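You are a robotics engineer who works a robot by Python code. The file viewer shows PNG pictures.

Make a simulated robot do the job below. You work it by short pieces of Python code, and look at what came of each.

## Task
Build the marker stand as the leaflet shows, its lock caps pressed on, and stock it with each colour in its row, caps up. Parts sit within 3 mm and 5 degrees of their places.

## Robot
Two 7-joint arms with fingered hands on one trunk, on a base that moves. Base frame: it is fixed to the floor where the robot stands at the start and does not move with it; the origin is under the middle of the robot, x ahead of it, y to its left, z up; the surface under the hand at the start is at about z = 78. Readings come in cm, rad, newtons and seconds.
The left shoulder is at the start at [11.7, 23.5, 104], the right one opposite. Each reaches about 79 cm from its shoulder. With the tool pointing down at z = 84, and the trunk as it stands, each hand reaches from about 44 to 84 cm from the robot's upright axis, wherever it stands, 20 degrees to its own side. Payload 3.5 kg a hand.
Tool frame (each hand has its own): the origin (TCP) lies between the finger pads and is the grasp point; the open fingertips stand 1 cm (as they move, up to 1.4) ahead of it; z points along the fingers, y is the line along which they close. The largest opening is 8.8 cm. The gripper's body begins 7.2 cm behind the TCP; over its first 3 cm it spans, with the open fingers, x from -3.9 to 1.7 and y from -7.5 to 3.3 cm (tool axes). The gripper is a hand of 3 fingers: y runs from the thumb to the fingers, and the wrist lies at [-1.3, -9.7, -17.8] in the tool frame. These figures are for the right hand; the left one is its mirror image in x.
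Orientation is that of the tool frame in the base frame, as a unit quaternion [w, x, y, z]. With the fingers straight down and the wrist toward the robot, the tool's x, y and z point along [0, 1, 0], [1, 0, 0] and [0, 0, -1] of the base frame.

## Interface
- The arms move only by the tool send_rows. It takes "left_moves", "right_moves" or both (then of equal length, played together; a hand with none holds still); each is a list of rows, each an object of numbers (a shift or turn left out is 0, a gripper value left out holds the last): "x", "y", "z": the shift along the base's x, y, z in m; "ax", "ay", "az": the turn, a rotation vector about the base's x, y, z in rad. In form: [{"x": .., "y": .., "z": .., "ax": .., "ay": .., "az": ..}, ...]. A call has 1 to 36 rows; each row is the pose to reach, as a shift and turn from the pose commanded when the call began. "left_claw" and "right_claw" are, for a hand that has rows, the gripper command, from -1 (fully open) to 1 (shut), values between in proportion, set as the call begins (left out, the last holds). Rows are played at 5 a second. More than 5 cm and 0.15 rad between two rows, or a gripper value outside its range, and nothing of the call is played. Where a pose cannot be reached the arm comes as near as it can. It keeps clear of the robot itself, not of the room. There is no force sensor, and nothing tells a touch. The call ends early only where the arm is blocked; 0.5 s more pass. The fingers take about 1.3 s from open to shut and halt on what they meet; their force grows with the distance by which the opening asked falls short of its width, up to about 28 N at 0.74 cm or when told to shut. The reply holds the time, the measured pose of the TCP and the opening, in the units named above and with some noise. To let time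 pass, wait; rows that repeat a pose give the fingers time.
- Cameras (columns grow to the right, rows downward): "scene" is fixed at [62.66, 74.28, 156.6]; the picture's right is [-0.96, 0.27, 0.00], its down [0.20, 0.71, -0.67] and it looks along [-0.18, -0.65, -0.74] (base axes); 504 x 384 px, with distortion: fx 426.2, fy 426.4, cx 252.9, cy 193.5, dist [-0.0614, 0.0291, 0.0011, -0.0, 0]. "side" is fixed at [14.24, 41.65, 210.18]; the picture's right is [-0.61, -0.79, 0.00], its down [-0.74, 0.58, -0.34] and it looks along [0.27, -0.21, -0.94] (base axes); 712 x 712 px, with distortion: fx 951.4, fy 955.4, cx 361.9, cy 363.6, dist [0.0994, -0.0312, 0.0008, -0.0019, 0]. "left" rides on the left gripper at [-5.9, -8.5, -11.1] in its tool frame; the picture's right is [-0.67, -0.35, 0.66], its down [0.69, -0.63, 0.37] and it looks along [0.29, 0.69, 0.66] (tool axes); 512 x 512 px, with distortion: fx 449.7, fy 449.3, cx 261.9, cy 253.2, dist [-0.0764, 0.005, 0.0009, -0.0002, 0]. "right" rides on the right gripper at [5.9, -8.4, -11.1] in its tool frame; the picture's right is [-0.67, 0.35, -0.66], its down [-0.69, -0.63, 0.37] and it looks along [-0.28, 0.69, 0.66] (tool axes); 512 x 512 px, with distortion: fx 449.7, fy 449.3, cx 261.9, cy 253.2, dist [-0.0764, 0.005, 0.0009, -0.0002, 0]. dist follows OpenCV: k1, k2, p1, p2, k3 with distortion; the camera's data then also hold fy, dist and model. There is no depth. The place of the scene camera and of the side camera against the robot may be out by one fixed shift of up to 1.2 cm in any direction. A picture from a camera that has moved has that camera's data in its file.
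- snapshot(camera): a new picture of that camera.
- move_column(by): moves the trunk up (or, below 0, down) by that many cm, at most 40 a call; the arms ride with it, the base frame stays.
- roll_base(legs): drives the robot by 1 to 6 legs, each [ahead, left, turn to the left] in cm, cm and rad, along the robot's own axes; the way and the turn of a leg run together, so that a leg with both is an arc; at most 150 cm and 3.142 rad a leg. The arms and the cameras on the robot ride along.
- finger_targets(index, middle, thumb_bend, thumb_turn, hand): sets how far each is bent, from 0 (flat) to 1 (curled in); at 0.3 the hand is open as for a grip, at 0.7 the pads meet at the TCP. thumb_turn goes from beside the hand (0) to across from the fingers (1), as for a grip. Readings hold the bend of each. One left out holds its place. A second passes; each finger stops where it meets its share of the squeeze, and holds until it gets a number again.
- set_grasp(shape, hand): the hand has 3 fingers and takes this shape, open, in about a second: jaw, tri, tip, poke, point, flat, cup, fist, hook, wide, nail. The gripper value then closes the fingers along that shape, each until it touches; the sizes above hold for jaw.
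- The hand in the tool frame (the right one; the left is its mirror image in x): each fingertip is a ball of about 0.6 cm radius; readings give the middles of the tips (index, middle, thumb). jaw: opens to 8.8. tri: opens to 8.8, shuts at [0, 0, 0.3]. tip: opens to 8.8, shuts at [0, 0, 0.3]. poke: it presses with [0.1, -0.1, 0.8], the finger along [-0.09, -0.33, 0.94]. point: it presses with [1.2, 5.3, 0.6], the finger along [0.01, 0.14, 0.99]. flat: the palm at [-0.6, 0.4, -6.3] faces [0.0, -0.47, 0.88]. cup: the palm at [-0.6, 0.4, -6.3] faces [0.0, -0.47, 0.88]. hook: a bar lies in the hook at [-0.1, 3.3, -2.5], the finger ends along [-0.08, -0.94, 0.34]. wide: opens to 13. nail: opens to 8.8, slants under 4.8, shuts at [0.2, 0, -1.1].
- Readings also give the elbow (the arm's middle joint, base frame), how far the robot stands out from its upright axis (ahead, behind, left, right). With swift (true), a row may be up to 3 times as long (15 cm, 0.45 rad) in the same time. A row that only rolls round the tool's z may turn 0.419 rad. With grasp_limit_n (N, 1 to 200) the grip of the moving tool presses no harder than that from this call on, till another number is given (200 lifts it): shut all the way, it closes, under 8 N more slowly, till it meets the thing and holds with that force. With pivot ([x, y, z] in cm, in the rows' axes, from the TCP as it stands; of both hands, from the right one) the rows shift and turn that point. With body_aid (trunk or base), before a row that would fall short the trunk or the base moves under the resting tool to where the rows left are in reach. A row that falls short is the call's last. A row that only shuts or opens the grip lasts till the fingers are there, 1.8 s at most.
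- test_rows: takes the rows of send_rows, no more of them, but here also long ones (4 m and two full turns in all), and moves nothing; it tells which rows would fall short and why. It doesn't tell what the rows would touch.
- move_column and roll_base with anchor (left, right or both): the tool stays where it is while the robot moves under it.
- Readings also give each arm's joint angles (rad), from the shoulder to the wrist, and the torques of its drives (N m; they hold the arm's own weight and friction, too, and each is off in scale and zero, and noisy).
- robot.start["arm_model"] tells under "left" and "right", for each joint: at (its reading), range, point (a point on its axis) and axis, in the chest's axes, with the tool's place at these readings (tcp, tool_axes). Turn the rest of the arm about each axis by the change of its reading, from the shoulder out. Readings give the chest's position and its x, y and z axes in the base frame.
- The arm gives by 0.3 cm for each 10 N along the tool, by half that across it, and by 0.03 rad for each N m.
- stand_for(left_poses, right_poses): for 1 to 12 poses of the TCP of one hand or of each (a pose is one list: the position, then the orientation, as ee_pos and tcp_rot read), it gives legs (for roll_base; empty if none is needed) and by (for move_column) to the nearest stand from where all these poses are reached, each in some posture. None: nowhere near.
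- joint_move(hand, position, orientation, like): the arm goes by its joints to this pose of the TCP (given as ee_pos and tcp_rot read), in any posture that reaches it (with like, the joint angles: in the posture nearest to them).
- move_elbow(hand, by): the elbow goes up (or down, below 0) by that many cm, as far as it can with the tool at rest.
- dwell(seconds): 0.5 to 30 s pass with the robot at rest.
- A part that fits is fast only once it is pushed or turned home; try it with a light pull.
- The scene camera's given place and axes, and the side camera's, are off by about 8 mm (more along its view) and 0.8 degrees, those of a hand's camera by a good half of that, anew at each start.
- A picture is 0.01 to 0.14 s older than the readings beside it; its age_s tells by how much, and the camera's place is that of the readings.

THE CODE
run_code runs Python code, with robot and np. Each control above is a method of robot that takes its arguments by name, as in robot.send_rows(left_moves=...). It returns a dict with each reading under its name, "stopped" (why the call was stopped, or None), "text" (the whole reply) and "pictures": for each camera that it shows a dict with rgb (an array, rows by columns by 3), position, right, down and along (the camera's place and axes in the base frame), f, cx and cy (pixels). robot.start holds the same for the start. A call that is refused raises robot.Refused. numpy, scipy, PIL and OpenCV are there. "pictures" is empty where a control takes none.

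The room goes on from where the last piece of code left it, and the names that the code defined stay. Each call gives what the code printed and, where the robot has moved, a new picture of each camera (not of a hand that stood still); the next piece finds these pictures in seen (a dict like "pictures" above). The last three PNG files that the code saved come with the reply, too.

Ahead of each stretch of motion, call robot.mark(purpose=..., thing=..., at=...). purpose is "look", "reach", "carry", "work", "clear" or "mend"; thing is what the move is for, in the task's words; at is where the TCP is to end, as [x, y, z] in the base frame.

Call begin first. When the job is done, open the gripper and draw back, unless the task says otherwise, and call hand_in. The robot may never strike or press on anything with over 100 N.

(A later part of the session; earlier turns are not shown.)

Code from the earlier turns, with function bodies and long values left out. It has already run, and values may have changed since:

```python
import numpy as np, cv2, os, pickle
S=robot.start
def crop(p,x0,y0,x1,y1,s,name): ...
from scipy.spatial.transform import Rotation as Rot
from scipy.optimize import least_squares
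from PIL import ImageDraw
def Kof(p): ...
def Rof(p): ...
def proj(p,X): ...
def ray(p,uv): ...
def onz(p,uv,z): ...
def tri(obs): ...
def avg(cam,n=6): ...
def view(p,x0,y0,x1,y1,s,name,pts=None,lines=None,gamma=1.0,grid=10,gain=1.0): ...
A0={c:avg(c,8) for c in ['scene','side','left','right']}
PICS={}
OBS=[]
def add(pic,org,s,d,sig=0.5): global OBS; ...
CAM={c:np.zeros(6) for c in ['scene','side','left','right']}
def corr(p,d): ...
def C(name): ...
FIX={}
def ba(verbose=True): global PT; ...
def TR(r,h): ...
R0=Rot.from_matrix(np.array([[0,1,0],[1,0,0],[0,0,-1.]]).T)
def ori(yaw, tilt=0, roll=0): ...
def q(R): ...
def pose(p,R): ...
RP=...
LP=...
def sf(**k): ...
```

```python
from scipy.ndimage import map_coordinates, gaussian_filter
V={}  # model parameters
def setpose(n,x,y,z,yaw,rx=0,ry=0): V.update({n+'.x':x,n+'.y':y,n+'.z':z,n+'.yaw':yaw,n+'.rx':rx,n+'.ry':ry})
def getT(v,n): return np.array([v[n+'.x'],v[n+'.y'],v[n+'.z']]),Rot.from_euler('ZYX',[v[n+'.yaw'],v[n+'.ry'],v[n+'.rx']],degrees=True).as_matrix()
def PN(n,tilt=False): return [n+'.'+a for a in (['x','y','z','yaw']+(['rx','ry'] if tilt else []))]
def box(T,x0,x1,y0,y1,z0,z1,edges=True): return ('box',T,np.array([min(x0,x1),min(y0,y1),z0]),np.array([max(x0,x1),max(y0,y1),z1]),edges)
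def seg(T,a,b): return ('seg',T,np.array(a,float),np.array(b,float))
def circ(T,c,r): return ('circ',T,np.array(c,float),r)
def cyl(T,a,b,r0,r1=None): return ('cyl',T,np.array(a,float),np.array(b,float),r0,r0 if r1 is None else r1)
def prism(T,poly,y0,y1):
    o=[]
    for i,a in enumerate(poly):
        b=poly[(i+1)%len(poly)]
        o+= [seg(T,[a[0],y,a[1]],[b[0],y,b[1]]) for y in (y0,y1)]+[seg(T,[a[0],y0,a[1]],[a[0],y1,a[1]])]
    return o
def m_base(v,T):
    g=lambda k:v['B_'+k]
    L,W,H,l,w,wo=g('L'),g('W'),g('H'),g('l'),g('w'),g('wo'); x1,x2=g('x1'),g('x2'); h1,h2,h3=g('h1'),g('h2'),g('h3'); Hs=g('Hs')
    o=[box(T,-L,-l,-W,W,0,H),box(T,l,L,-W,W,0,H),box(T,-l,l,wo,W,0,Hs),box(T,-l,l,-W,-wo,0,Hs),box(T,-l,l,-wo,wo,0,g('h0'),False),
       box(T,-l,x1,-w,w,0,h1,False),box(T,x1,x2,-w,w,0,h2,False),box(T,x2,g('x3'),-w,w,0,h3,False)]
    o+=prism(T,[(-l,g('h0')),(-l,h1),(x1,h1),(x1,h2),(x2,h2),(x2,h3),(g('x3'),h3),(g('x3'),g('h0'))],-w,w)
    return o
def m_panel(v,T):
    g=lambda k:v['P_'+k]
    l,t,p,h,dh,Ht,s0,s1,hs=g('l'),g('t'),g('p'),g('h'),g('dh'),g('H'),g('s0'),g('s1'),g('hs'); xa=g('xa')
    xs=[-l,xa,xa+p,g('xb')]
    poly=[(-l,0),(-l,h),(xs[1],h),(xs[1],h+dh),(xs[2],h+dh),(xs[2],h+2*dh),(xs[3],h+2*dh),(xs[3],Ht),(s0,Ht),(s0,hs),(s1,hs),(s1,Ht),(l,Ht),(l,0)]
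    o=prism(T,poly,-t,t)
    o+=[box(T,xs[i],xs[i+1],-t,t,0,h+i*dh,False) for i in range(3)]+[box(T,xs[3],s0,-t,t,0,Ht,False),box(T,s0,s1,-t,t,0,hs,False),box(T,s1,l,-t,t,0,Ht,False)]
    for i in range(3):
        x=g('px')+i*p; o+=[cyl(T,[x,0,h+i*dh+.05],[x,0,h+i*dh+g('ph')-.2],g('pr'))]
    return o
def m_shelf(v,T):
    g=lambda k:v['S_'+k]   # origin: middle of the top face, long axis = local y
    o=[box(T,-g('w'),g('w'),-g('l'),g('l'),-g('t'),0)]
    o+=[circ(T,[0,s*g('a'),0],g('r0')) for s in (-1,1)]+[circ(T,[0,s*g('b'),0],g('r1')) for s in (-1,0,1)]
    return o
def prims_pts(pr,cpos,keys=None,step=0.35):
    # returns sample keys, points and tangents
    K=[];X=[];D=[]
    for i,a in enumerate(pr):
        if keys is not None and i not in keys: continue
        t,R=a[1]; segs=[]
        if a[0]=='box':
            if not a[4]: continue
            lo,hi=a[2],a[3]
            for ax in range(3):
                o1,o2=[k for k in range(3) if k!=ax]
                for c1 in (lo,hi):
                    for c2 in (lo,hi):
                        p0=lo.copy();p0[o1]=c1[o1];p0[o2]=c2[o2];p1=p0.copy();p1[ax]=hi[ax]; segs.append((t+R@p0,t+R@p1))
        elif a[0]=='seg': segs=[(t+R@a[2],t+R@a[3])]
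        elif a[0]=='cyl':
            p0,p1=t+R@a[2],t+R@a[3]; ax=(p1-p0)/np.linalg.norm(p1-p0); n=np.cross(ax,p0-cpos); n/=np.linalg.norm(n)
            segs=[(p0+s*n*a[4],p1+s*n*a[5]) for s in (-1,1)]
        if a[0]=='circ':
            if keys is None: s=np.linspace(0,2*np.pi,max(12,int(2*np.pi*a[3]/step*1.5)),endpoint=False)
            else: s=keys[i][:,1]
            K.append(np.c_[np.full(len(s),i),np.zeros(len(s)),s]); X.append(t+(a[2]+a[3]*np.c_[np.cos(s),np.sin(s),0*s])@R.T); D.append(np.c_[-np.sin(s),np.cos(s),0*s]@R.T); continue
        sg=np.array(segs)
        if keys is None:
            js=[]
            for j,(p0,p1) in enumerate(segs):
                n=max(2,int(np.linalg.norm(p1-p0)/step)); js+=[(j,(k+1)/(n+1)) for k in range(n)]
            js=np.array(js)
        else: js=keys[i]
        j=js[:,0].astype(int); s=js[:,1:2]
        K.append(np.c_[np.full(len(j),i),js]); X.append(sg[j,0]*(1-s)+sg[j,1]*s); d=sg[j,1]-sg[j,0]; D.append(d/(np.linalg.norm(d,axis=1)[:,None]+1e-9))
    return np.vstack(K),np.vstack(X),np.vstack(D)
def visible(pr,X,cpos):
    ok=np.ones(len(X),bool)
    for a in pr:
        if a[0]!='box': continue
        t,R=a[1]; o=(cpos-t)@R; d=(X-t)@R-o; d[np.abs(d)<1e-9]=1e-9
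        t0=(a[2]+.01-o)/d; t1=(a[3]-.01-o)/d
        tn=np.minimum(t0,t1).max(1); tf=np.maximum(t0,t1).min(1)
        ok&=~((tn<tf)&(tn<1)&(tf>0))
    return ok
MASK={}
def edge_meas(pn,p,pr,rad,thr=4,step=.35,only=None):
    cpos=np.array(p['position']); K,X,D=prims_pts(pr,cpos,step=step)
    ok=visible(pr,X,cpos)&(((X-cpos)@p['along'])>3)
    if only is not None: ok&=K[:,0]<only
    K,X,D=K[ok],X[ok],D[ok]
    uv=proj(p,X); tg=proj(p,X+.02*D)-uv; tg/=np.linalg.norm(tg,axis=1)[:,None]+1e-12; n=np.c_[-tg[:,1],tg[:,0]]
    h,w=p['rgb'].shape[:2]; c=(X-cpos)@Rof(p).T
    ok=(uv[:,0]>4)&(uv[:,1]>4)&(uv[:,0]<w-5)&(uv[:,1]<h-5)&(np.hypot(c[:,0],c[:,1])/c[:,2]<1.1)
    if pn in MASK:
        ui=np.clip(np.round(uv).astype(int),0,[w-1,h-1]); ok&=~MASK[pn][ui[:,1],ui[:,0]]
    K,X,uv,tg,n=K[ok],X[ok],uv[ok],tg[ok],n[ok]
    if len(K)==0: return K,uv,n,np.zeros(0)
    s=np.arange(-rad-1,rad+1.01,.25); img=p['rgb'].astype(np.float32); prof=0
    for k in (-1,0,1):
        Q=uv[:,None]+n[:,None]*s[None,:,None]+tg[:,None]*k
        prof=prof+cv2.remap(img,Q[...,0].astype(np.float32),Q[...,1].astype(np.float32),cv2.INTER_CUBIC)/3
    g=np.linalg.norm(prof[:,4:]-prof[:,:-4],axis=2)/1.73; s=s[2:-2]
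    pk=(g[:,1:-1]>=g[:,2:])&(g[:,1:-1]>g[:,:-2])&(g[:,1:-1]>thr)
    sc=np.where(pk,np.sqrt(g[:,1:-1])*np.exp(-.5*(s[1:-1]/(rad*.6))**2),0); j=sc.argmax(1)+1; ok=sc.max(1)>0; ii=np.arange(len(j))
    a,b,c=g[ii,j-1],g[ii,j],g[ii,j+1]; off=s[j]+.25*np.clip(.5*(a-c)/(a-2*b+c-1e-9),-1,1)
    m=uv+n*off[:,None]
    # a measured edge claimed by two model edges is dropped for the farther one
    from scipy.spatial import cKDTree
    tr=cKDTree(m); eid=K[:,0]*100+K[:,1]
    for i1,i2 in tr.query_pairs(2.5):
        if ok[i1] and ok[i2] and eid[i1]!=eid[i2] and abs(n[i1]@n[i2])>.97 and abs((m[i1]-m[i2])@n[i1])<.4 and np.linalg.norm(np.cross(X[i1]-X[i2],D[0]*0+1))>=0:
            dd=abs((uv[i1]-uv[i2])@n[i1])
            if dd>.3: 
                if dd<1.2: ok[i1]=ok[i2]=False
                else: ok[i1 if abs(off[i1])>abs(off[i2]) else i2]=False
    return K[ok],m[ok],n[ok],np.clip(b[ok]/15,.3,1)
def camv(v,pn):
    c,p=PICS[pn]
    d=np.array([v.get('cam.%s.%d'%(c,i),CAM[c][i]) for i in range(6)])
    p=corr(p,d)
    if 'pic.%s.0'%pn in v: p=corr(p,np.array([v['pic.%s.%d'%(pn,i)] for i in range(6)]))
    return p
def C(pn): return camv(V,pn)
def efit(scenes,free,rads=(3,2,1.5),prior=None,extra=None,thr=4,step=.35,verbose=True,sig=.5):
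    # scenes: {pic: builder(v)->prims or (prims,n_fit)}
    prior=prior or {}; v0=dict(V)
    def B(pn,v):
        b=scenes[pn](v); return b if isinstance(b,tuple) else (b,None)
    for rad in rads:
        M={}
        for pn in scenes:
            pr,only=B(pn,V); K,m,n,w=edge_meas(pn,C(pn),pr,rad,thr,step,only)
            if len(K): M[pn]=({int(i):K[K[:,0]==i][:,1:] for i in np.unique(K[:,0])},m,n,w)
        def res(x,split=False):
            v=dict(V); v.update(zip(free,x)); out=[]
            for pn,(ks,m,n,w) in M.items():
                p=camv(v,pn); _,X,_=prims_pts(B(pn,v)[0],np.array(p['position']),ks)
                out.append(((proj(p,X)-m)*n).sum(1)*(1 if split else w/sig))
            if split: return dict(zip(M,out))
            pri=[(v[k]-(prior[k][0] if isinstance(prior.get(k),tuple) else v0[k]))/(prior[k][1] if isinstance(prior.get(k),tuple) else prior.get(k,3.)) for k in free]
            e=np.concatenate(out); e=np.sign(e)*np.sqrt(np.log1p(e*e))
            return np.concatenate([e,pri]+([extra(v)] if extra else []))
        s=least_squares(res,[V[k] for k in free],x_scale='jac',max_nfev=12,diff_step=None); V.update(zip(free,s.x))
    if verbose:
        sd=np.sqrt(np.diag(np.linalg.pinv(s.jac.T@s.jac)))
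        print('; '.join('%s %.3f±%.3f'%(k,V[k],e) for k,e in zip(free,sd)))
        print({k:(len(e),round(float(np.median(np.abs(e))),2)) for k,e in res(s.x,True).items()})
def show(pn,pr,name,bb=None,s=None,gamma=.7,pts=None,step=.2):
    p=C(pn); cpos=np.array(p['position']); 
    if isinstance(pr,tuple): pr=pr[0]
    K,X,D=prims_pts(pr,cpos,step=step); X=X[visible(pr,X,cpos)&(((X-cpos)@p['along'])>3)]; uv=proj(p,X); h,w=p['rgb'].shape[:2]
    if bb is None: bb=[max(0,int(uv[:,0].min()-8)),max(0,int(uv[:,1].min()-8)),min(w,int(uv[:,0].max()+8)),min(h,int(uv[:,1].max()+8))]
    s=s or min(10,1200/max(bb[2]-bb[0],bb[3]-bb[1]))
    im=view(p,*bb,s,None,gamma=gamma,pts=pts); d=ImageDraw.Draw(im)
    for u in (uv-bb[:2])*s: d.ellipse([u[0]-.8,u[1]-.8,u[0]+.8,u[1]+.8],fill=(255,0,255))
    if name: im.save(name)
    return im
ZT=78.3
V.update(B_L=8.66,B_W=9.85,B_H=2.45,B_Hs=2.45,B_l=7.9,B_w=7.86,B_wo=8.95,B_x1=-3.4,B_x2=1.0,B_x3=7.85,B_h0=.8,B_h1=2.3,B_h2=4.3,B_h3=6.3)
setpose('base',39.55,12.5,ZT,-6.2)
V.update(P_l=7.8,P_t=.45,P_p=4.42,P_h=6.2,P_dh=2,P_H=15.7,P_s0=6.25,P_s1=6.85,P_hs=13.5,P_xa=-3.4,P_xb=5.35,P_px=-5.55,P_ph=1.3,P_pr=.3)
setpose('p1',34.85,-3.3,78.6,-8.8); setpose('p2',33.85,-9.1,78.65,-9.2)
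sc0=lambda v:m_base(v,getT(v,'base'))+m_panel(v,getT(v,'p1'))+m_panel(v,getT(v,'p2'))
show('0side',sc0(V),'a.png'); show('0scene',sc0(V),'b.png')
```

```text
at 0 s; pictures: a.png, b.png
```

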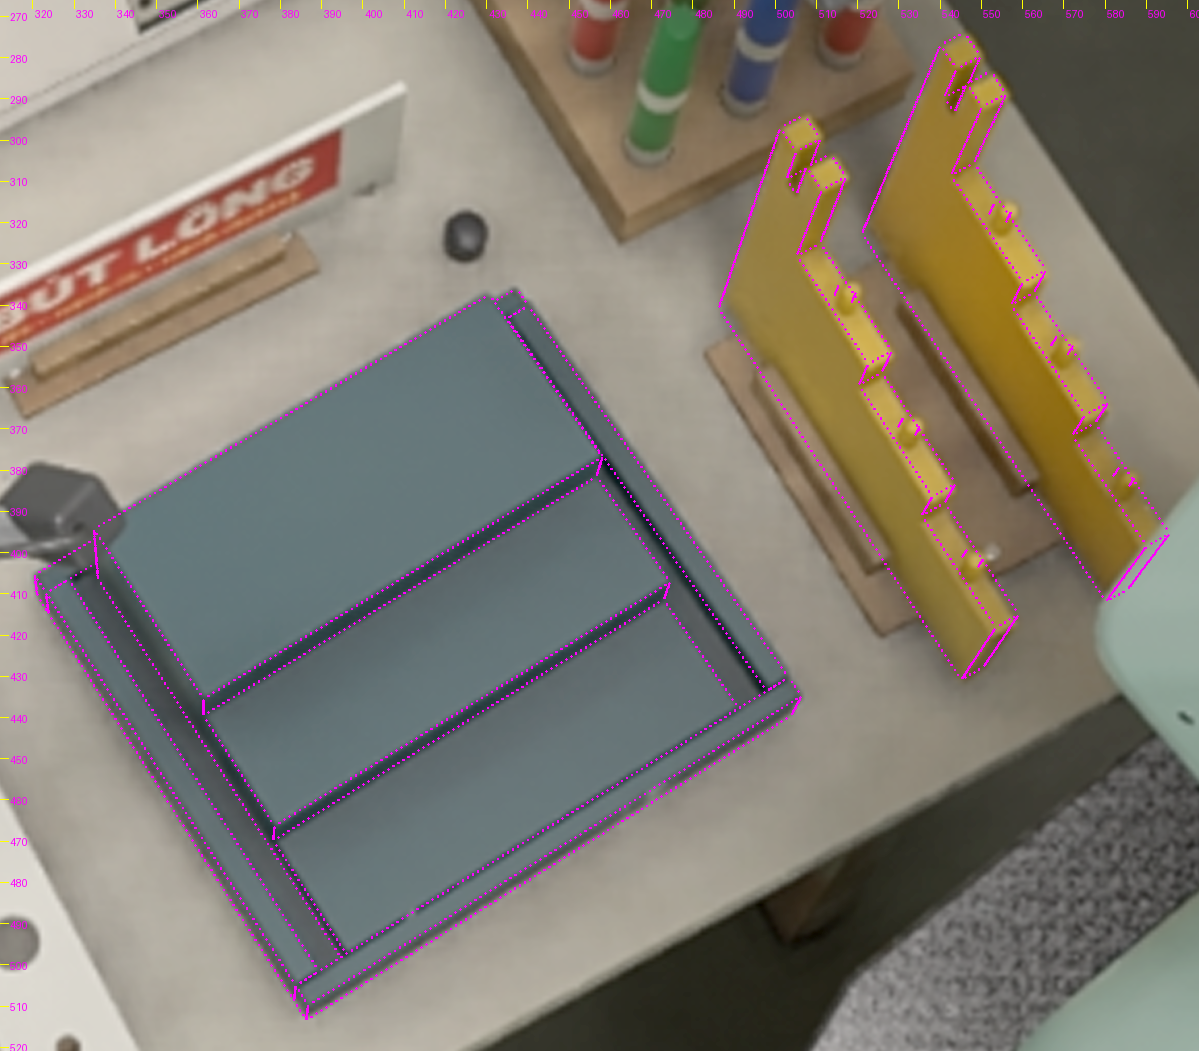

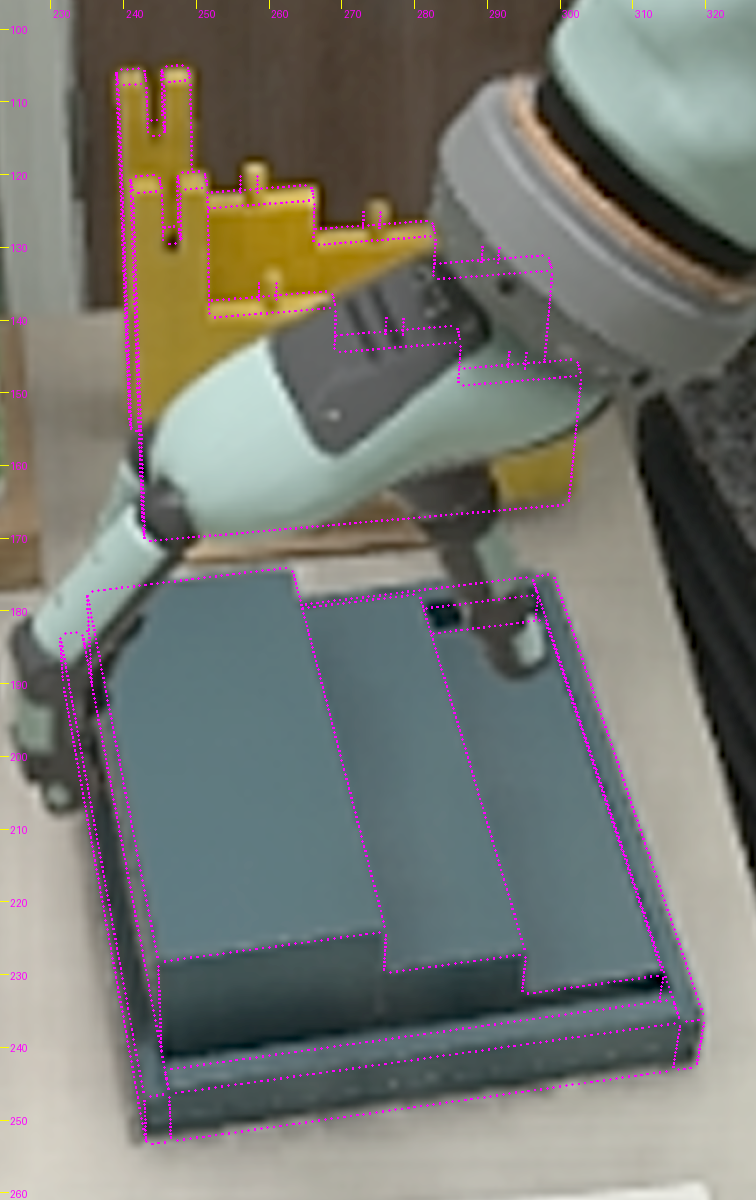

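```python
def mask(pn,polys):
    m=np.zeros(PICS[pn][1]['rgb'].shape[:2],np.uint8)
    for pl in polys: cv2.fillPoly(m,[np.array(pl,np.int32)],1)
    MASK[pn]=m>0
mask('0scene',[[(281,100),(340,100),(340,150),(305,155),(292,160),(299,190),(287,191),(277,166),(250,172),(240,195),(234,210),(222,205),(225,178),(243,152),(258,141),(280,130)]])
mask('0side',[[(305,376),(344,376),(344,405),(305,405)],[(576,408),(612,368),(620,440),(576,440)]])
BP=['B_'+k for k in 'L W H l w wo x1 x2 x3 h0 h1 h2 h3'.split()]+['B_Hs']
PP=['P_'+k for k in 'l t p h dh H s0 s1 hs xa xb px pr'.split()]
efit({'0side':sc0,'0scene':sc0},PN('base')+PN('p1')+PN('p2')+BP+PP,rads=(2,1.5,1.2),prior={k:.15 for k in BP+PP})
show('0side',sc0(V),'a.png')
# ---- motion helpers
from scipy.spatial.transform import Slerp
CMD={'left':(np.array(S['left_ee_pos'],float),ori(0)),'right':(np.array(S['right_ee_pos'],float),ori(0))}
LAST=S; LOG=[]
def path(h,wps,v=4.0,w=0.13,n=None,round_=0.0,start=None,ease=True):
    p0,Ra=start or CMD[h]
    Ps=[p0]+[np.array(a[0],float) for a in wps]; Rs=[Ra]
    for a in wps: Rs.append(a[1] if len(a)>1 and a[1] is not None else Rs[-1])
    vs=[a[2] if len(a)>2 else v for a in wps]
    c=[max(np.linalg.norm(Ps[i+1]-Ps[i])/vs[i],(Rs[i+1]*Rs[i].inv()).magnitude()/w,1e-3) for i in range(len(wps))]
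    T=np.r_[0,np.cumsum(c)]; N=n or int(np.ceil(T[-1]-1e-6))+(1 if ease and T[-1]>1.5 else 0)
    sl=Slerp(T,Rot.concatenate(Rs)); Ps=np.array(Ps)
    if ease and N>2:
        sp=np.ones(N); sp[0]=sp[-1]=.5; tt=np.cumsum(sp)/sp.sum()*T[-1]
    else: tt=np.arange(1,N+1)/N*T[-1]
    tt=np.minimum(tt,T[-1]); f=lambda t:np.array([np.interp(t,T,Ps[:,k]) for k in range(3)])
    out=[]
    for t in tt:
        d=min(round_,t,T[-1]-t); p=np.mean([f(t+e) for e in np.linspace(-d,d,5)],0)
        out.append((p,sl(t)))
    return out
def rows(h,poses,start=None):
    p0,Ra=start or CMD[h]; o=[]
    for p,R in poses:
        d=(p-p0)/100; a=(R*Ra.inv()).as_rotvec(); o.append(dict(zip(['x','y','z','ax','ay','az'],map(float,np.r_[d,a]))))
    return o
def claw(w): return float(np.clip(1-2*w/8.8,-1,1))
def test(**k):
    r=robot.test_rows(**{h+'_moves':rows(h,ps) for h,ps in k.items()}); print(r['text']); return r
def ypr(R):
    e=(R*R0.inv()).as_euler('ZYX',degrees=True); return np.round(e,2)
def status(r,hs):
    for h in hs:
        t,R=TR(r,h); print(h,'t=%.1f'%r['time'],t,'err',t-CMD[h][0],np.round(np.degrees((R*CMD[h][1].inv()).as_rotvec()),2),'w',r[h+'_grip_width'],'tips',r[h+'_fingertips'],'\n   q',r[h+'_joint angles'],'tq',r[h+'_joint torques'],'elb',r[h+'_elbow'])
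    if r['stopped']: print('STOPPED',r['stopped']); print(r['text'])
def send(left=None,right=None,lw=None,rw=None,quiet=False,**kw):
    global LAST
    k=dict(kw); hs=[]
    for h,ps,w in (('left',left,lw),('right',right,rw)):
        if ps is not None:
            k[h+'_moves']=rows(h,ps); hs.append(h)
            if w is not None: k[h+'_claw']=claw(w)
    r=robot.send_rows(**k); LAST=r; LOG.append(r)
    for h,ps in (('left',left),('right',right)):
        if ps is not None: CMD[h]=ps[-1]
    if not quiet or r['stopped']: status(r,hs)
    return r
def W(n,p): t,R=getT(V,n); return t+R@np.array(p,float)
def gori(n,yaw,tilt=0,roll=0): return ori(V[n+'.yaw']+yaw,tilt,roll)
for roll in (0,-10,10):
    R=gori('p1',90,0,roll); g=W('p1',[2.2,0,8.7]); print(roll,R.as_matrix()[:,2])
    test(right=path('right',[(g+[0,0,10],R),(g,R)]))
```

```text
base.x 39.652±0.009; base.y 12.493±0.006; base.z 78.584±0.029; base.yaw -6.107±0.031; p1.x 34.777±0.010; p1.y -3.223±0.017; p1.z 78.193±0.044; p1.yaw -9.981±0.121; p2.x 33.762±0.012; p2.y -9.090±0.018; p2.z 78.184±0.047; p2.yaw -10.112±0.144; B_L 8.733±0.011; B_W 9.872±0.007; B_H 2.181±0.040; B_l 7.899±0.010; B_w 7.821±0.007; B_wo 9.015±0.008; B_x1 -3.522±0.013; B_x2 0.913±0.013; B_x3 7.833±0.015; B_h0 0.712±0.095; B_h1 1.996±0.044; B_h2 4.063±0.038; B_h3 6.143±0.037; B_Hs 2.595±0.032; P_l 7.897±0.011; P_t 0.482±0.006; P_p 4.451±0.019; P_h 6.473±0.056; P_dh 1.988±0.031; P_H 15.980±0.047; P_s0 6.375±0.022; P_s1 6.894±0.021; P_hs 13.533±0.060; P_xa -3.484±0.019; P_xb 5.425±0.016; P_px -5.610±0.031; P_pr 0.279±0.017
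{'0side': (1336, 0.13), '0scene': (900, 0.17)}
0 [ 0.  0. -1.]
right hand would fall short: row 11, 12, 13 (row 11: joint 7 at its end (1 is at the shoulder); short by 0.9 cm and 0.07 rad; another posture of the arm reaches the last pose; with body_aid the robot looks for a place from which the rows are in reach)
right fingertips at the last pose, as now bent (base frame): [[37.2, 1.3, 86.8], [38.6, 1.1, 86.7], [36.0, -8.6, 86.9]]
-10 [ 0.171 -0.03  -0.985]
every row is in reach
right fingertips at the last pose, as now bent (base frame): [[37.3, 1.3, 86.7], [38.7, 1.1, 86.9], [36.0, -8.6, 86.9]]
10 [-0.171  0.03  -0.985]
right hand would fall short: row 10, 11, 12, 13, 14, 15 (row 10: joint 7 at its end (1 is at the shoulder); short by 0.3 cm and 0.035 rad; another posture of the arm reaches the last pose; with body_aid the robot looks for a place from which the rows are in reach)
right fingertips at the last pose, as now bent (base frame): [[37.2, 1.3, 86.9], [38.6, 1.1, 86.6], [36.0, -8.6, 86.9]]
at 0 s; pictures: scene, side, a.png
```

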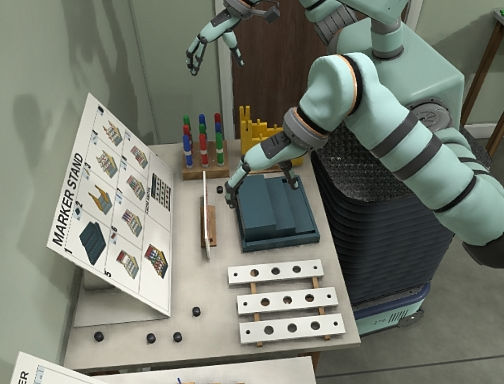

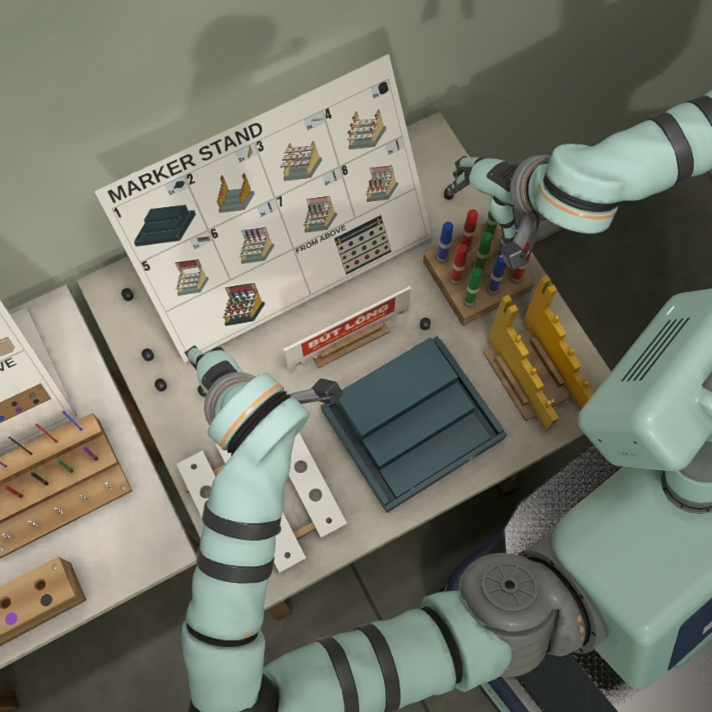

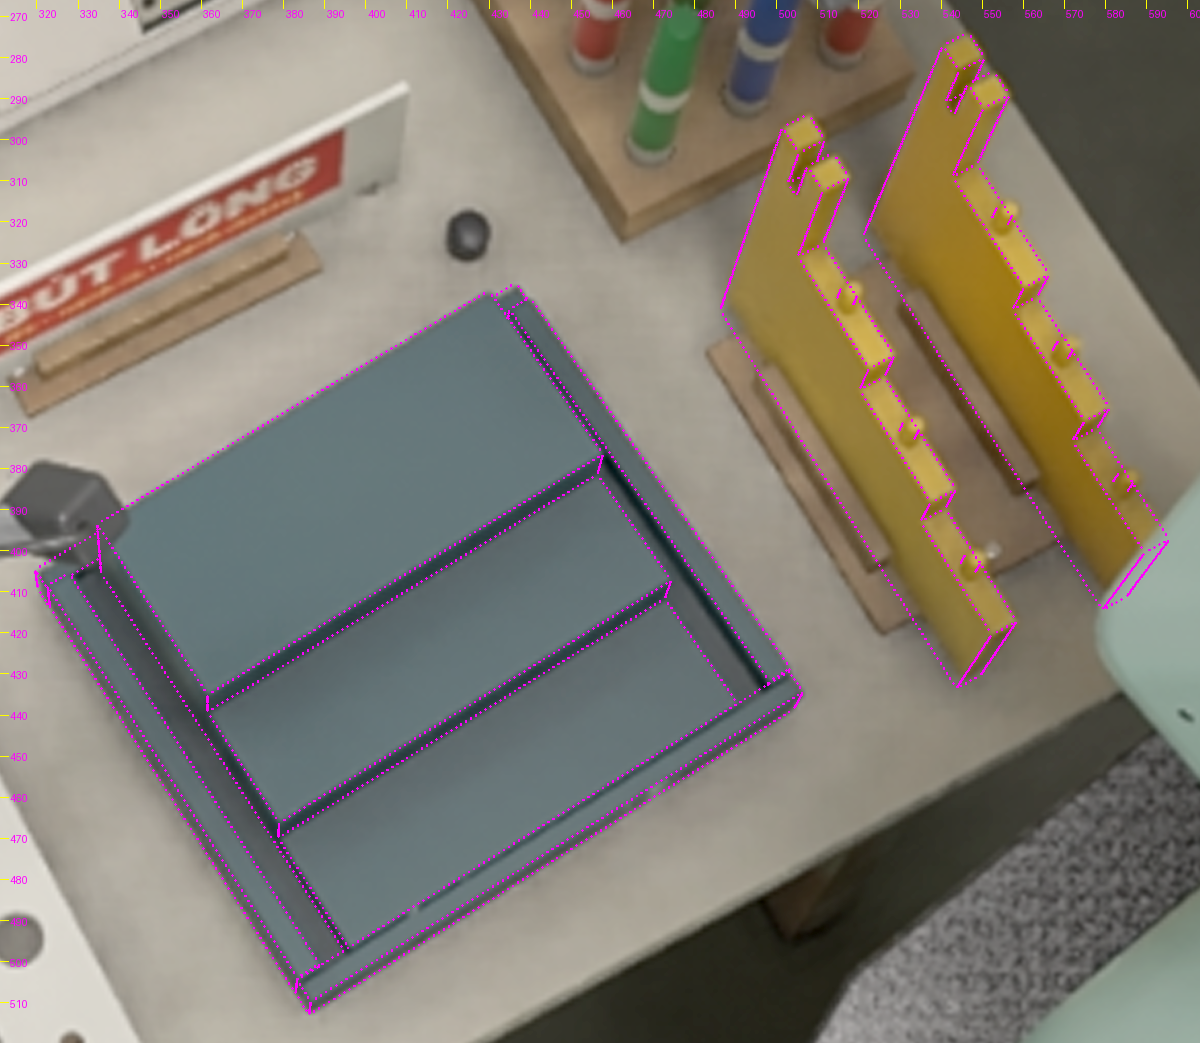

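```python
AM=S['arm_model']
def chest(r): return np.array(r['chest position'],float),np.array(r['chest axes'],float).T
def fk(h,qq,ch=None):
    m=AM[h]; cp,cR=ch or chest(LAST); R=np.eye(3); t=np.zeros(3); pts=[]
    for i in range(7):
        a=np.array(m['axis'][i]); a=a/np.linalg.norm(a); p=np.array(m['point'][i]); pts.append(R@p+t)
        Ri=Rot.from_rotvec(a*(qq[i]-m['at'][i])).as_matrix(); t=t+R@(p-Ri@p); R=R@Ri
    return cp+cR@(R@np.array(m['tcp'])+t),Rot.from_matrix(cR@R@np.array(m['tool_axes']).T),cp+np.array(pts)@cR.T
def ik(h,p,R,q0,ch=None,ez=None,wq=.02):
    rg=np.array(AM[h]['range'])
    def f(x):
        t,Rr,pts=fk(h,x,ch); return np.r_[t-p,20*(Rr*R.inv()).as_rotvec(),wq*(x-q0),0 if ez is None else .1*(pts[3][2]-ez)]
    s=least_squares(f,np.clip(q0,rg[:,0]+.021,rg[:,1]-.021),bounds=(rg[:,0]+.02,rg[:,1]-.02)); return s.x,np.linalg.norm(s.fun[:6]),fk(h,s.x,ch)[2]
for h in ('left','right'):
    t,R,pts=fk(h,S[h+'_joint angles']); print(t,ypr(R),pts[3])
q0=np.array(S['right_joint angles'])
for nm,p_,R in [('g1',W('p1',[2.2,0,8.8]),gori('p1',90,0,-10)),('g2',W('p2',[2.2,0,8.8]),gori('p2',90,0,-10)),('pl1',W('base',[2.2,8.4,9.4]),gori('base',90,0,-10)),('pl1up',W('base',[2.2,8.4,17]),gori('base',90,0,-10)),('pl2',W('base',[2.2,-8.4,9.4]),gori('base',90,0,-10))]:
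    for ez in (125,115,105,95):
        x,e,pts=ik('right',p_,R,q0,ez=ez); print(nm,ez,x,round(e,2),pts[3])
R=gori('p1',90,0,-10); R2=gori('base',90,0,-10); g=W('p1',[2.2,0,8.8]); pl=W('base',[2.2,8.4,9.4])
test(right=path('right',[(g+[0,0,10],R),(g,R),(g+[0,0,8.5],R),(pl+[0,0,8],R2),(pl,R2)]))
```

```text
[ 47.699  32.66  109.853] [ 0.1  -0.19 -0.06] [ 20.539  51.195 112.635]
[ 47.08   -3.022 110.895] [-0.05 -0.12  0.15] [ 28.138 -31.527 129.676]
g1 125 [ 2.57   0.971 -2.24   2.488 -2.559  0.388 -2.048] 0.0 [ 32.522 -33.171 124.994]
g1 115 [ 2.08   1.136 -1.697  2.493 -2.233  0.792 -2.73 ] 0.15 [ 35.16  -39.504 115.126]
g1 105 [ 1.696  1.111 -1.276  2.493 -2.268  1.112 -2.982] 0.12 [ 35.995 -41.265 107.172]
g1 95 [ 1.671  1.098 -1.251  2.493 -2.289  1.138 -2.982] 0.32 [ 36.127 -41.172 106.511]
g2 125 [ 2.729  1.071 -2.546  2.493 -2.46   0.107 -2.145] 1.75 [ 28.906 -35.934 126.893]
g2 115 [ 2.58   1.203 -2.364  2.493 -1.923  0.275 -2.816] 1.89 [ 29.488 -39.547 123.564]
g2 105 [ 2.355  1.298 -2.098  2.493 -1.895  0.481 -2.982] 2.08 [ 30.265 -42.322 119.509]
g2 95 [ 2.259  1.31  -1.989  2.493 -1.936  0.554 -2.982] 2.22 [ 30.75  -42.893 117.978]
pl1 125 [ 2.606  0.223 -2.058  1.633 -1.151  0.23  -2.982] 0.06 [ 33.286 -10.866 122.979]
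pl1 115 [ 2.229  0.339 -1.644  1.637 -1.845  0.732 -2.914] 0.0 [ 39.507 -16.013 115.   ]
pl1 105 [ 2.068  0.34  -1.474  1.65  -2.048  0.935 -2.982] 0.26 [ 40.909 -17.188 110.7  ]
pl1 95 [ 2.02   0.337 -1.428  1.664 -2.123  0.99  -2.982] 0.57 [ 41.193 -17.495 109.358]
pl1up 125 [ 2.483  0.401 -1.723  1.646 -1.514  0.642 -2.982] 0.8 [ 35.899 -16.133 122.321]
pl1up 115 [ 2.374  0.412 -1.6    1.647 -1.68   0.778 -2.982] 0.83 [ 37.632 -17.028 119.829]
pl1up 105 [ 2.286  0.412 -1.503  1.657 -1.814  0.885 -2.982] 1.03 [ 38.822 -17.596 117.653]
pl1up 95 [ 2.224  0.409 -1.435  1.668 -1.909  0.959 -2.982] 1.27 [ 39.559 -17.925 116.009]
pl2 125 [ 2.551  0.747 -2.128  2.196 -2.082  0.262 -2.369] 0.0 [ 34.596 -26.546 124.996]
pl2 115 [ 2.101  0.884 -1.635  2.206 -2.05   0.769 -2.879] 0.0 [ 38.716 -32.713 115.001]
pl2 105 [ 1.918  0.878 -1.438  2.213 -2.14   0.963 -2.982] 0.22 [ 39.569 -33.82  110.507]
pl2 95 [ 1.873  0.871 -1.394  2.224 -2.187  1.01  -2.982] 0.53 [ 39.714 -33.995 109.333]
right hand would fall short: row 23 (row 23: joint 7 at its end (1 is at the shoulder); short by 1.1 cm and 0.017 rad; another posture of the arm reaches the last pose; with body_aid the robot looks for a place from which the rows are in reach)
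right fingertips at the last pose, as now bent (base frame): [[42.7, 25.5, 87.8], [44.1, 25.4, 88.0], [42.1, 15.6, 88.0]]
at 0 s; pictures: scene, side
```

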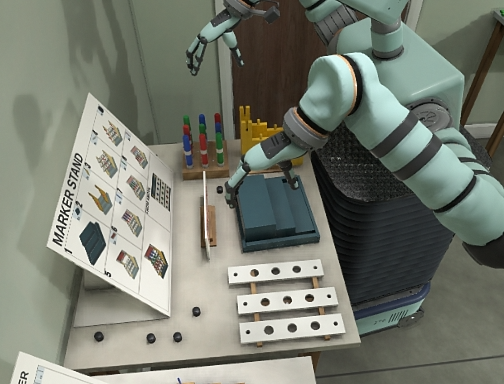

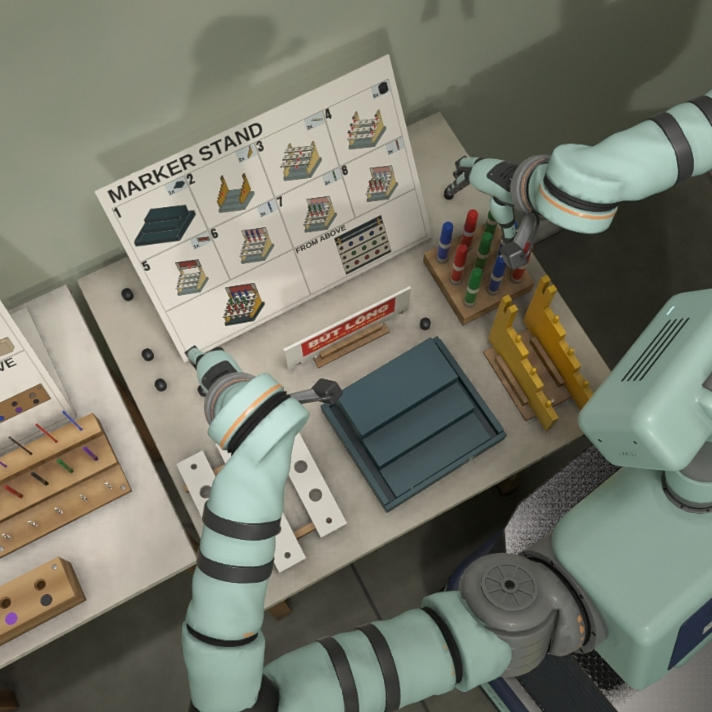

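```python
def best(h,p,R,ch,branch):
    rg=np.array(AM[h]['range']); mid=rg.mean(1); half=(rg[:,1]-rg[:,0])/2; sg=1 if h=='right' else -1
    q0=np.array([1.4,1.0,-1.0*sg,1.7,-2*sg,1.3*sg,-2.2*sg]) if branch==0 else np.array([1.4,1.0,-1.0*sg,1.7,1.1*sg,-1.3*sg,.8*sg])
    if h=='left': q0[2]=-1.0 if False else q0[2]*-1
    def f(x):
        t,Rr,pts=fk(h,x,ch); return np.r_[3*(t-p),60*(Rr*R.inv()).as_rotvec(),.3*((x-mid)/half)**3]
    s=least_squares(f,q0,bounds=(rg[:,0],rg[:,1])); x=s.x
    return x,np.linalg.norm(s.fun[:6])/3,np.minimum(x-rg[:,0],rg[:,1]-x).min(),fk(h,x,ch)[2]
cp,cR=chest(S)
TRs=[('g1',W('p1',[2.2,0,8.8]),gori('p1',90,0,-10)),('g2',W('p2',[2.2,0,8.8]),gori('p2',90,0,-10)),('pl1',W('base',[2.2,8.4,9.4]),gori('base',90,0,-10)),('pl1up',W('base',[2.2,8.4,17]),gori('base',90,0,-10)),('pl2',W('base',[2.2,-8.4,9.4]),gori('base',90,0,-10)),
 ('cap6',[64.4,-15,79],ori(0)),('cap5',[50.2,1.4,79],ori(30)),('pegFR',[33,4.7,87],ori(35)),('sign',[55,12,86],ori(-10)),('signpl',[46,12,100],ori(-6)),('mk',[56,-6.5,100],ori(35)),('mkpl',[34.5,17,90],ori(35)),('mkplup',[43,8,104],ori(35))]
TLs=[('s1',[44,28.7,80],ori(-100)),('s3',[45,41.5,80],ori(-100)),('spl1',[34,13,86],ori(-6)),('spl3',[43,12,96],ori(-6)),('cap4',[62,33,79],ori(-30)),('cap3',[66,37,79],ori(-30)),('pegFL',[35,21.5,87],ori(-30))]
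for off in ([-12,10,0],):
    ch=(cp+off,cR)
    for h,TT in (('right',TRs),('left',TLs)):
        for br in (0,1):
            print('---',off,h,br)
            for nm,p_,R in TT:
                x,e,m,pts=best(h,np.array(p_),R,ch,br); print('%7s'%nm,np.round(x,2),'err %.1f marg %.2f'%(e,m),np.round(pts[3]))
```

```text
--- [-12, 10, 0] right 0
     g1 [ 2.6   1.12 -2.57  2.21 -1.73  0.04 -3.  ] err 2.4 marg 0.00 [ 18. -28. 124.]
     g2 [ 2.56  1.36 -2.57  2.29 -1.98  0.18 -3.  ] err 4.0 marg 0.00 [ 15. -34. 121.]
    pl1 [ 2.34  0.56 -2.02  1.66 -1.57  0.32 -3.  ] err 2.9 marg 0.00 [ 27. -12. 119.]
  pl1up [ 2.44  0.65 -1.93  1.71 -1.57  0.43 -3.  ] err 4.3 marg 0.00 [ 25. -14. 122.]
    pl2 [ 2.61  0.77 -2.57  1.87 -2.53 -0.37 -1.79] err 0.0 marg 0.00 [ 22. -18. 126.]
   cap6 [ 1.76  0.82 -1.74  0.88 -1.78  0.78 -2.75] err 0.0 marg 0.25 [ 28. -24. 105.]
   cap5 [ 1.94  0.91 -1.88  1.64 -2.11  0.65 -2.37] err 0.0 marg 0.63 [ 27. -25. 110.]
  pegFR [ 2.04  1.1  -1.67  2.34 -2.42  1.11 -2.12] err 0.0 marg 0.18 [ 24. -29. 114.]
   sign [ 2.14  0.43 -1.86  1.17 -2.1   1.25 -1.99] err 0.0 marg 0.70 [ 29. -10. 112.]
 signpl [ 2.38  0.67 -1.69  1.56 -2.09  1.55 -2.07] err 0.0 marg 0.58 [ 25. -15. 122.]
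     mk [ 2.29  1.12 -1.89  1.51 -1.57  0.83 -3.  ] err 3.5 marg 0.00 [ 22. -28. 119.]
   mkpl [ 2.25  0.7  -1.68  2.01 -2.24  1.11 -2.03] err 0.0 marg 0.50 [ 27. -16. 118.]
 mkplup [ 2.28  1.   -1.5   1.74 -1.81  1.25 -2.78] err 0.0 marg 0.23 [ 24. -25. 120.]
--- [-12, 10, 0] right 1
     g1 [ 1.18  1.2  -0.72  2.11  1.91 -1.3   0.01] err 0.0 marg 0.41 [ 18. -37.  99.]
     g2 [ 0.94  1.3  -0.46  2.12  2.03 -1.36 -0.13] err 0.0 marg 0.39 [ 14. -40.  98.]
    pl1 [ 1.6   0.45 -0.95  1.49  1.69 -1.38  0.16] err 0.0 marg 0.85 [ 29. -15.  99.]
  pl1up [ 1.73  0.46 -0.87  1.45  1.84 -1.53  0.22] err 0.0 marg 0.86 [ 30. -14. 103.]
    pl2 [ 1.39  0.95 -0.84  1.88  1.89 -1.36  0.02] err 0.0 marg 0.63 [ 25. -30.  99.]
   cap6 [ 1.37  0.66 -0.64  0.87  1.15 -1.26  0.73] err 0.0 marg 0.84 [ 27. -23.  95.]
   cap5 [ 1.33  0.83 -0.98  1.64  1.31 -1.27  0.92] err 0.0 marg 0.88 [ 25. -27.  95.]
  pegFR [ 1.53  1.03 -1.09  2.33  1.47 -1.56  1.53] err 0.0 marg 0.18 [ 25. -31. 103.]
   sign [ 1.76  0.41 -1.19  1.17  1.38 -1.73  1.84] err 0.0 marg 0.81 [ 30. -12. 103.]
 signpl [ 2.16  0.66 -1.37  1.56  1.88 -1.85  2.07] err 0.0 marg 0.81 [ 28. -16. 116.]
     mk [ 1.64  0.89 -0.7   1.26  1.86 -1.68  0.56] err 0.0 marg 1.01 [ 27. -27. 105.]
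   mkpl [ 1.84  0.66 -1.25  2.01  1.53 -1.58  1.68] err 0.0 marg 0.50 [ 30. -18. 107.]
 mkplup [ 1.95  0.91 -1.03  1.74  1.94 -1.64  1.2 ] err 0.0 marg 0.77 [ 27. -24. 113.]
--- [-12, 10, 0] left 0
     s1 [ 1.13  0.88 -0.57  1.43  2.3  -1.84 -0.55] err 0.0 marg 0.56 [22. 51. 93.]
     s3 [ 1.08  1.02 -0.48  1.19  2.48 -2.06 -0.75] err 0.0 marg 0.38 [20. 54. 95.]
   spl1 [ 1.88  0.84 -1.45  2.25  1.54 -1.8   2.35] err 0.0 marg 0.27 [ 28.  43. 109.]
   spl3 [ 2.01  0.85 -1.32  1.86  1.74 -1.72  1.93] err 0.0 marg 0.65 [ 27.  42. 113.]
   cap4 [ 1.28  0.6  -0.34  0.89  1.35 -1.38  0.06] err 0.0 marg 0.86 [26. 43. 93.]
   cap3 [ 1.63  0.58 -1.15  0.2   2.18 -1.07 -0.46] err 0.5 marg 0.16 [ 29.  38. 100.]
  pegFL [ 1.35  1.18 -0.91  2.34  1.5  -1.54  1.41] err 0.0 marg 0.18 [ 21.  55. 102.]
--- [-12, 10, 0] left 1
     s1 [ 1.49  1.12 -1.27  1.45 -1.34  1.36  1.48] err 0.0 marg 1.07 [ 23.  53. 103.]
     s3 [ 1.45  1.24 -1.29  1.21 -1.31  1.61  1.05] err 0.0 marg 1.17 [ 20.  56. 103.]
   spl1 [ 2.23  0.82 -1.82  2.25 -2.5   1.42 -1.58] err 0.0 marg 0.27 [ 26.  40. 118.]
   spl3 [ 2.29  0.87 -1.68  1.87 -2.17  1.39 -2.06] err 0.0 marg 0.65 [ 25.  41. 120.]
   cap4 [ 1.84  0.95 -1.91  1.19 -1.57  0.47 -3.  ] err 3.2 marg 0.00 [ 27.  47. 108.]
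   cap3 [ 1.81  0.92 -1.92  1.06 -1.57  0.42 -3.  ] err 5.5 marg 0.00 [ 27.  47. 107.]
  pegFL [ 1.96  1.3  -1.64  2.35 -2.38  1.08 -2.24] err 0.0 marg 0.17 [ 20.  54. 113.]
at 0 s; pictures: none, as the robot has not moved
```

```python
g=W('p1',[2.2,0,8.8])
robot.mark(purpose='reach',thing='first side panel of the marker stand',at=[float(x) for x in g])
r=robot.roll_base(legs=[[-12,10,0]]); LAST=r; LOG.append(r); print(r['text'])
def grab(tag,cams=('scene','side','left','right'),n=4):
    for c in cams: PICS[tag+c]=(c,avg(c,n))
    RD[tag]=LAST
RD={'0':S}
grab('1')
for c in ('left','right'):
    p=PICS['1'+c][1]; t,R=TR(r,c); print(c,p['position'],R.inv().apply(p['position']-t), R.inv().apply(PICS['0'+c][1]['position']-TR(S,c)[0]),r['pictures'][c]['position'] if c in r['pictures'] else None)
```

```text
time: 2.0
left_ee_pos: [36.11, 42.98, 109.32]
left_tcp_rot: [0.0, 0.707, 0.707, -0.001]
left_grip_width: 8.79
left_shape: jaw
left_bend: [0.3, 0.3, 0.3, 0.97]
left_fingertips: [[-0.5, 4.95, 0.28], [0.89, 5.05, 0.25], [-0.05, -4.99, 0.08]]
left_joint angles: [1.48, 1.712, -0.452, 1.99, 2.283, -1.974, 1.395]
left_joint torques: [7.61, 4.33, 3.89, -2.94, -0.22, -0.01, 0.05]
left_elbow: [8.56, 61.04, 112.35]
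right_ee_pos: [35.53, 7.12, 110.51]
right_tcp_rot: [-0.001, 0.708, 0.706, -0.001]
right_grip_width: 8.75
right_shape: jaw
right_bend: [0.3, 0.3, 0.3, 0.97]
right_fingertips: [[0.48, 4.91, 0.24], [-0.86, 4.93, 0.33], [-0.04, -5.0, 0.14]]
right_joint angles: [2.765, 0.965, -1.749, 1.885, -1.799, 1.574, -2.178]
right_joint torques: [8.74, 2.08, 3.93, -4.62, -0.23, -0.21, 0.05]
right_elbow: [16.08, -21.35, 129.8]
trunk travel left (down, up): [-12.5, 33.0]
robot x, y, heading: [-11.91, 10.11, -0.0]
stands out: [54.6, 24.6, 57.8, 37.8]
chest position: [-6.13, 10.3, 103.8]
chest axes: [[0.9586, -0.0004, -0.2848], [0.0001, 1.0, -0.001], [0.2848, 0.001, 0.9586]]
left [ 27.7   36.98 120.54] [ -6.016  -8.426 -11.2  ] [ -5.955  -8.305 -10.93 ] None
right [ 27.07  12.99 121.65] [  5.846  -8.508 -11.116] [  5.986  -8.439 -11.156] None
at 2 s; pictures: scene, right, left, side
```

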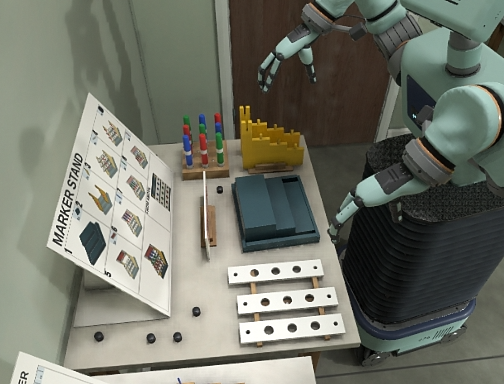

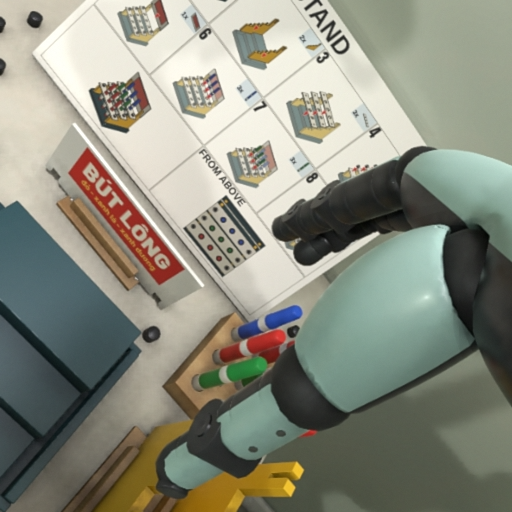

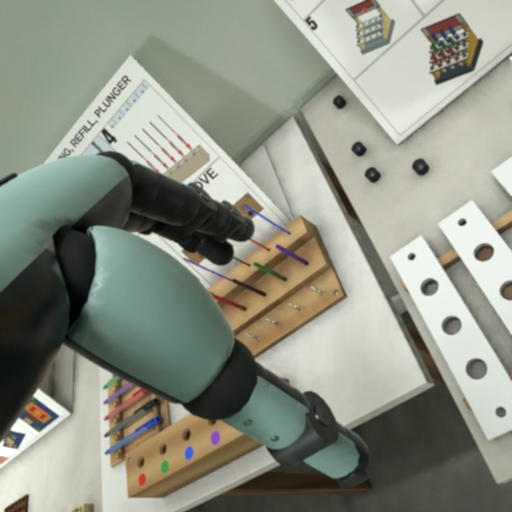

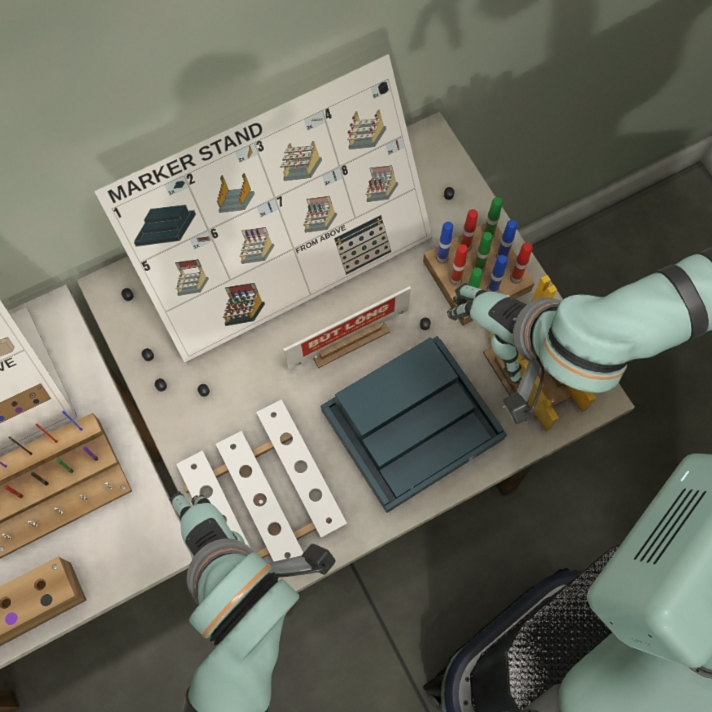

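```python
def m_sign(v,T):
    g=lambda k:v['G_'+k]  # origin: middle of the top edge; long axis local y
    l,t,h,n0,n1,nd=g('l'),g('t'),g('h'),g('n0'),g('n1'),g('nd')
    poly=[(-l,0),(l,0),(l,-h),(n1,-h),(n1,-h+nd),(n0,-h+nd),(n0,-h),(-n0,-h),(-n0,-h+nd),(-n1,-h+nd),(-n1,-h),(-l,-h)]
    o=[]
    for i,a in enumerate(poly):
        b=poly[(i+1)%len(poly)]; o+=[seg(T,[x,a[0],a[1]],[x,b[0],b[1]]) for x in (-t,t)]+[seg(T,[-t,a[0],a[1]],[t,a[0],a[1]])]
    o+=[box(T,-t,t,-l,l,-h+nd,0,False),box(T,-t,t,-n0,n0,-h,-h+nd,False),box(T,-t,t,n1,l,-h,-h+nd,False),box(T,-t,t,-l,-n1,-h,-h+nd,False)]
    a,z0,z1=g('ra'),g('rz0'),g('rz1'); x=-t-.02
    o+=[seg(T,[x,-a,z0],[x,a,z0]),seg(T,[x,-a,z1],[x,a,z1]),seg(T,[x,-a,z0],[x,-a,z1]),seg(T,[x,a,z0],[x,a,z1])]
    return o
add('1side',(0,0),1,{})
view(PICS['1right'][1],30,110,220,320,6,'a.png')
view(PICS['1scene'][1],170,95,330,270,7,'b.png',gamma=.8)
view(PICS['1side'][1],270,270,430,380,8,'c.png',gamma=.9)
R=gori('p1',90,0,-10); pre=g+[0,0,13]
x,e,pts=ik('right',pre,R,np.array([1.5,1.2,-.9,2.1,2,-1.4,.2]),ez=110); print(x,e,pts)
q0=np.array(LAST['right_joint angles'])
for s in np.linspace(0,1,9):
    t,Rr,pts=fk('right',q0+(x-q0)*s); print(round(s,2),t,Rr.as_matrix()[:,2],pts[3],pts[5])
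like=x
```

```text
[ 1.676  1.36  -0.91   2.016  2.301 -1.357  0.029] 1.4943410849119756e-05 [[ -2.675  -7.121 102.811]
 [ -0.181 -13.204 104.269]
 [  4.811 -20.601 105.696]
 [ 18.613 -36.201 109.999]
 [ 24.972 -29.696 113.041]
 [ 33.453 -12.831 117.719]
 [ 34.783  -9.697 113.399]]
0.0 [ 35.109   7.096 110.739] [ 0.002  0.001 -1.   ] [ 16.163 -21.401 129.517] [ 25.39    5.797 128.501]
0.12 [ 29.176  14.261 109.804] [-0.383  0.466 -0.798] [ 18.235 -23.214 127.061] [ 26.974   4.163 127.262]
0.25 [ 25.866  19.36  115.428] [-0.539  0.806 -0.245] [ 19.794 -25.101 124.442] [ 28.471   2.251 126.013]
0.38 [ 28.569  20.285 123.302] [-0.282  0.888  0.363] [ 20.823 -27.033 121.746] [ 29.847   0.088 124.726]
0.5 [ 36.385  16.864 127.444] [0.282 0.714 0.64 ] [ 21.324 -28.977 119.058] [ 31.06   -2.287 123.385]
0.62 [ 44.641  10.894 124.492] [0.809 0.418 0.413] [ 21.313 -30.899 116.464] [ 32.064  -4.826 121.99 ]
0.75 [ 48.269   4.796 115.846] [ 0.975  0.162 -0.155] [ 20.824 -32.765 114.043] [ 32.815  -7.473 120.558]
0.88 [ 45.148   0.013 106.19 ] [ 0.701  0.024 -0.712] [ 19.903 -34.543 111.868] [ 33.284 -10.165 119.12 ]
1.0 [36.944 -3.605 99.993] [ 0.171 -0.03  -0.985] [ 18.613 -36.201 109.999] [ 33.453 -12.831 117.719]
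at 2 s; pictures: a.png, b.png, c.png
```

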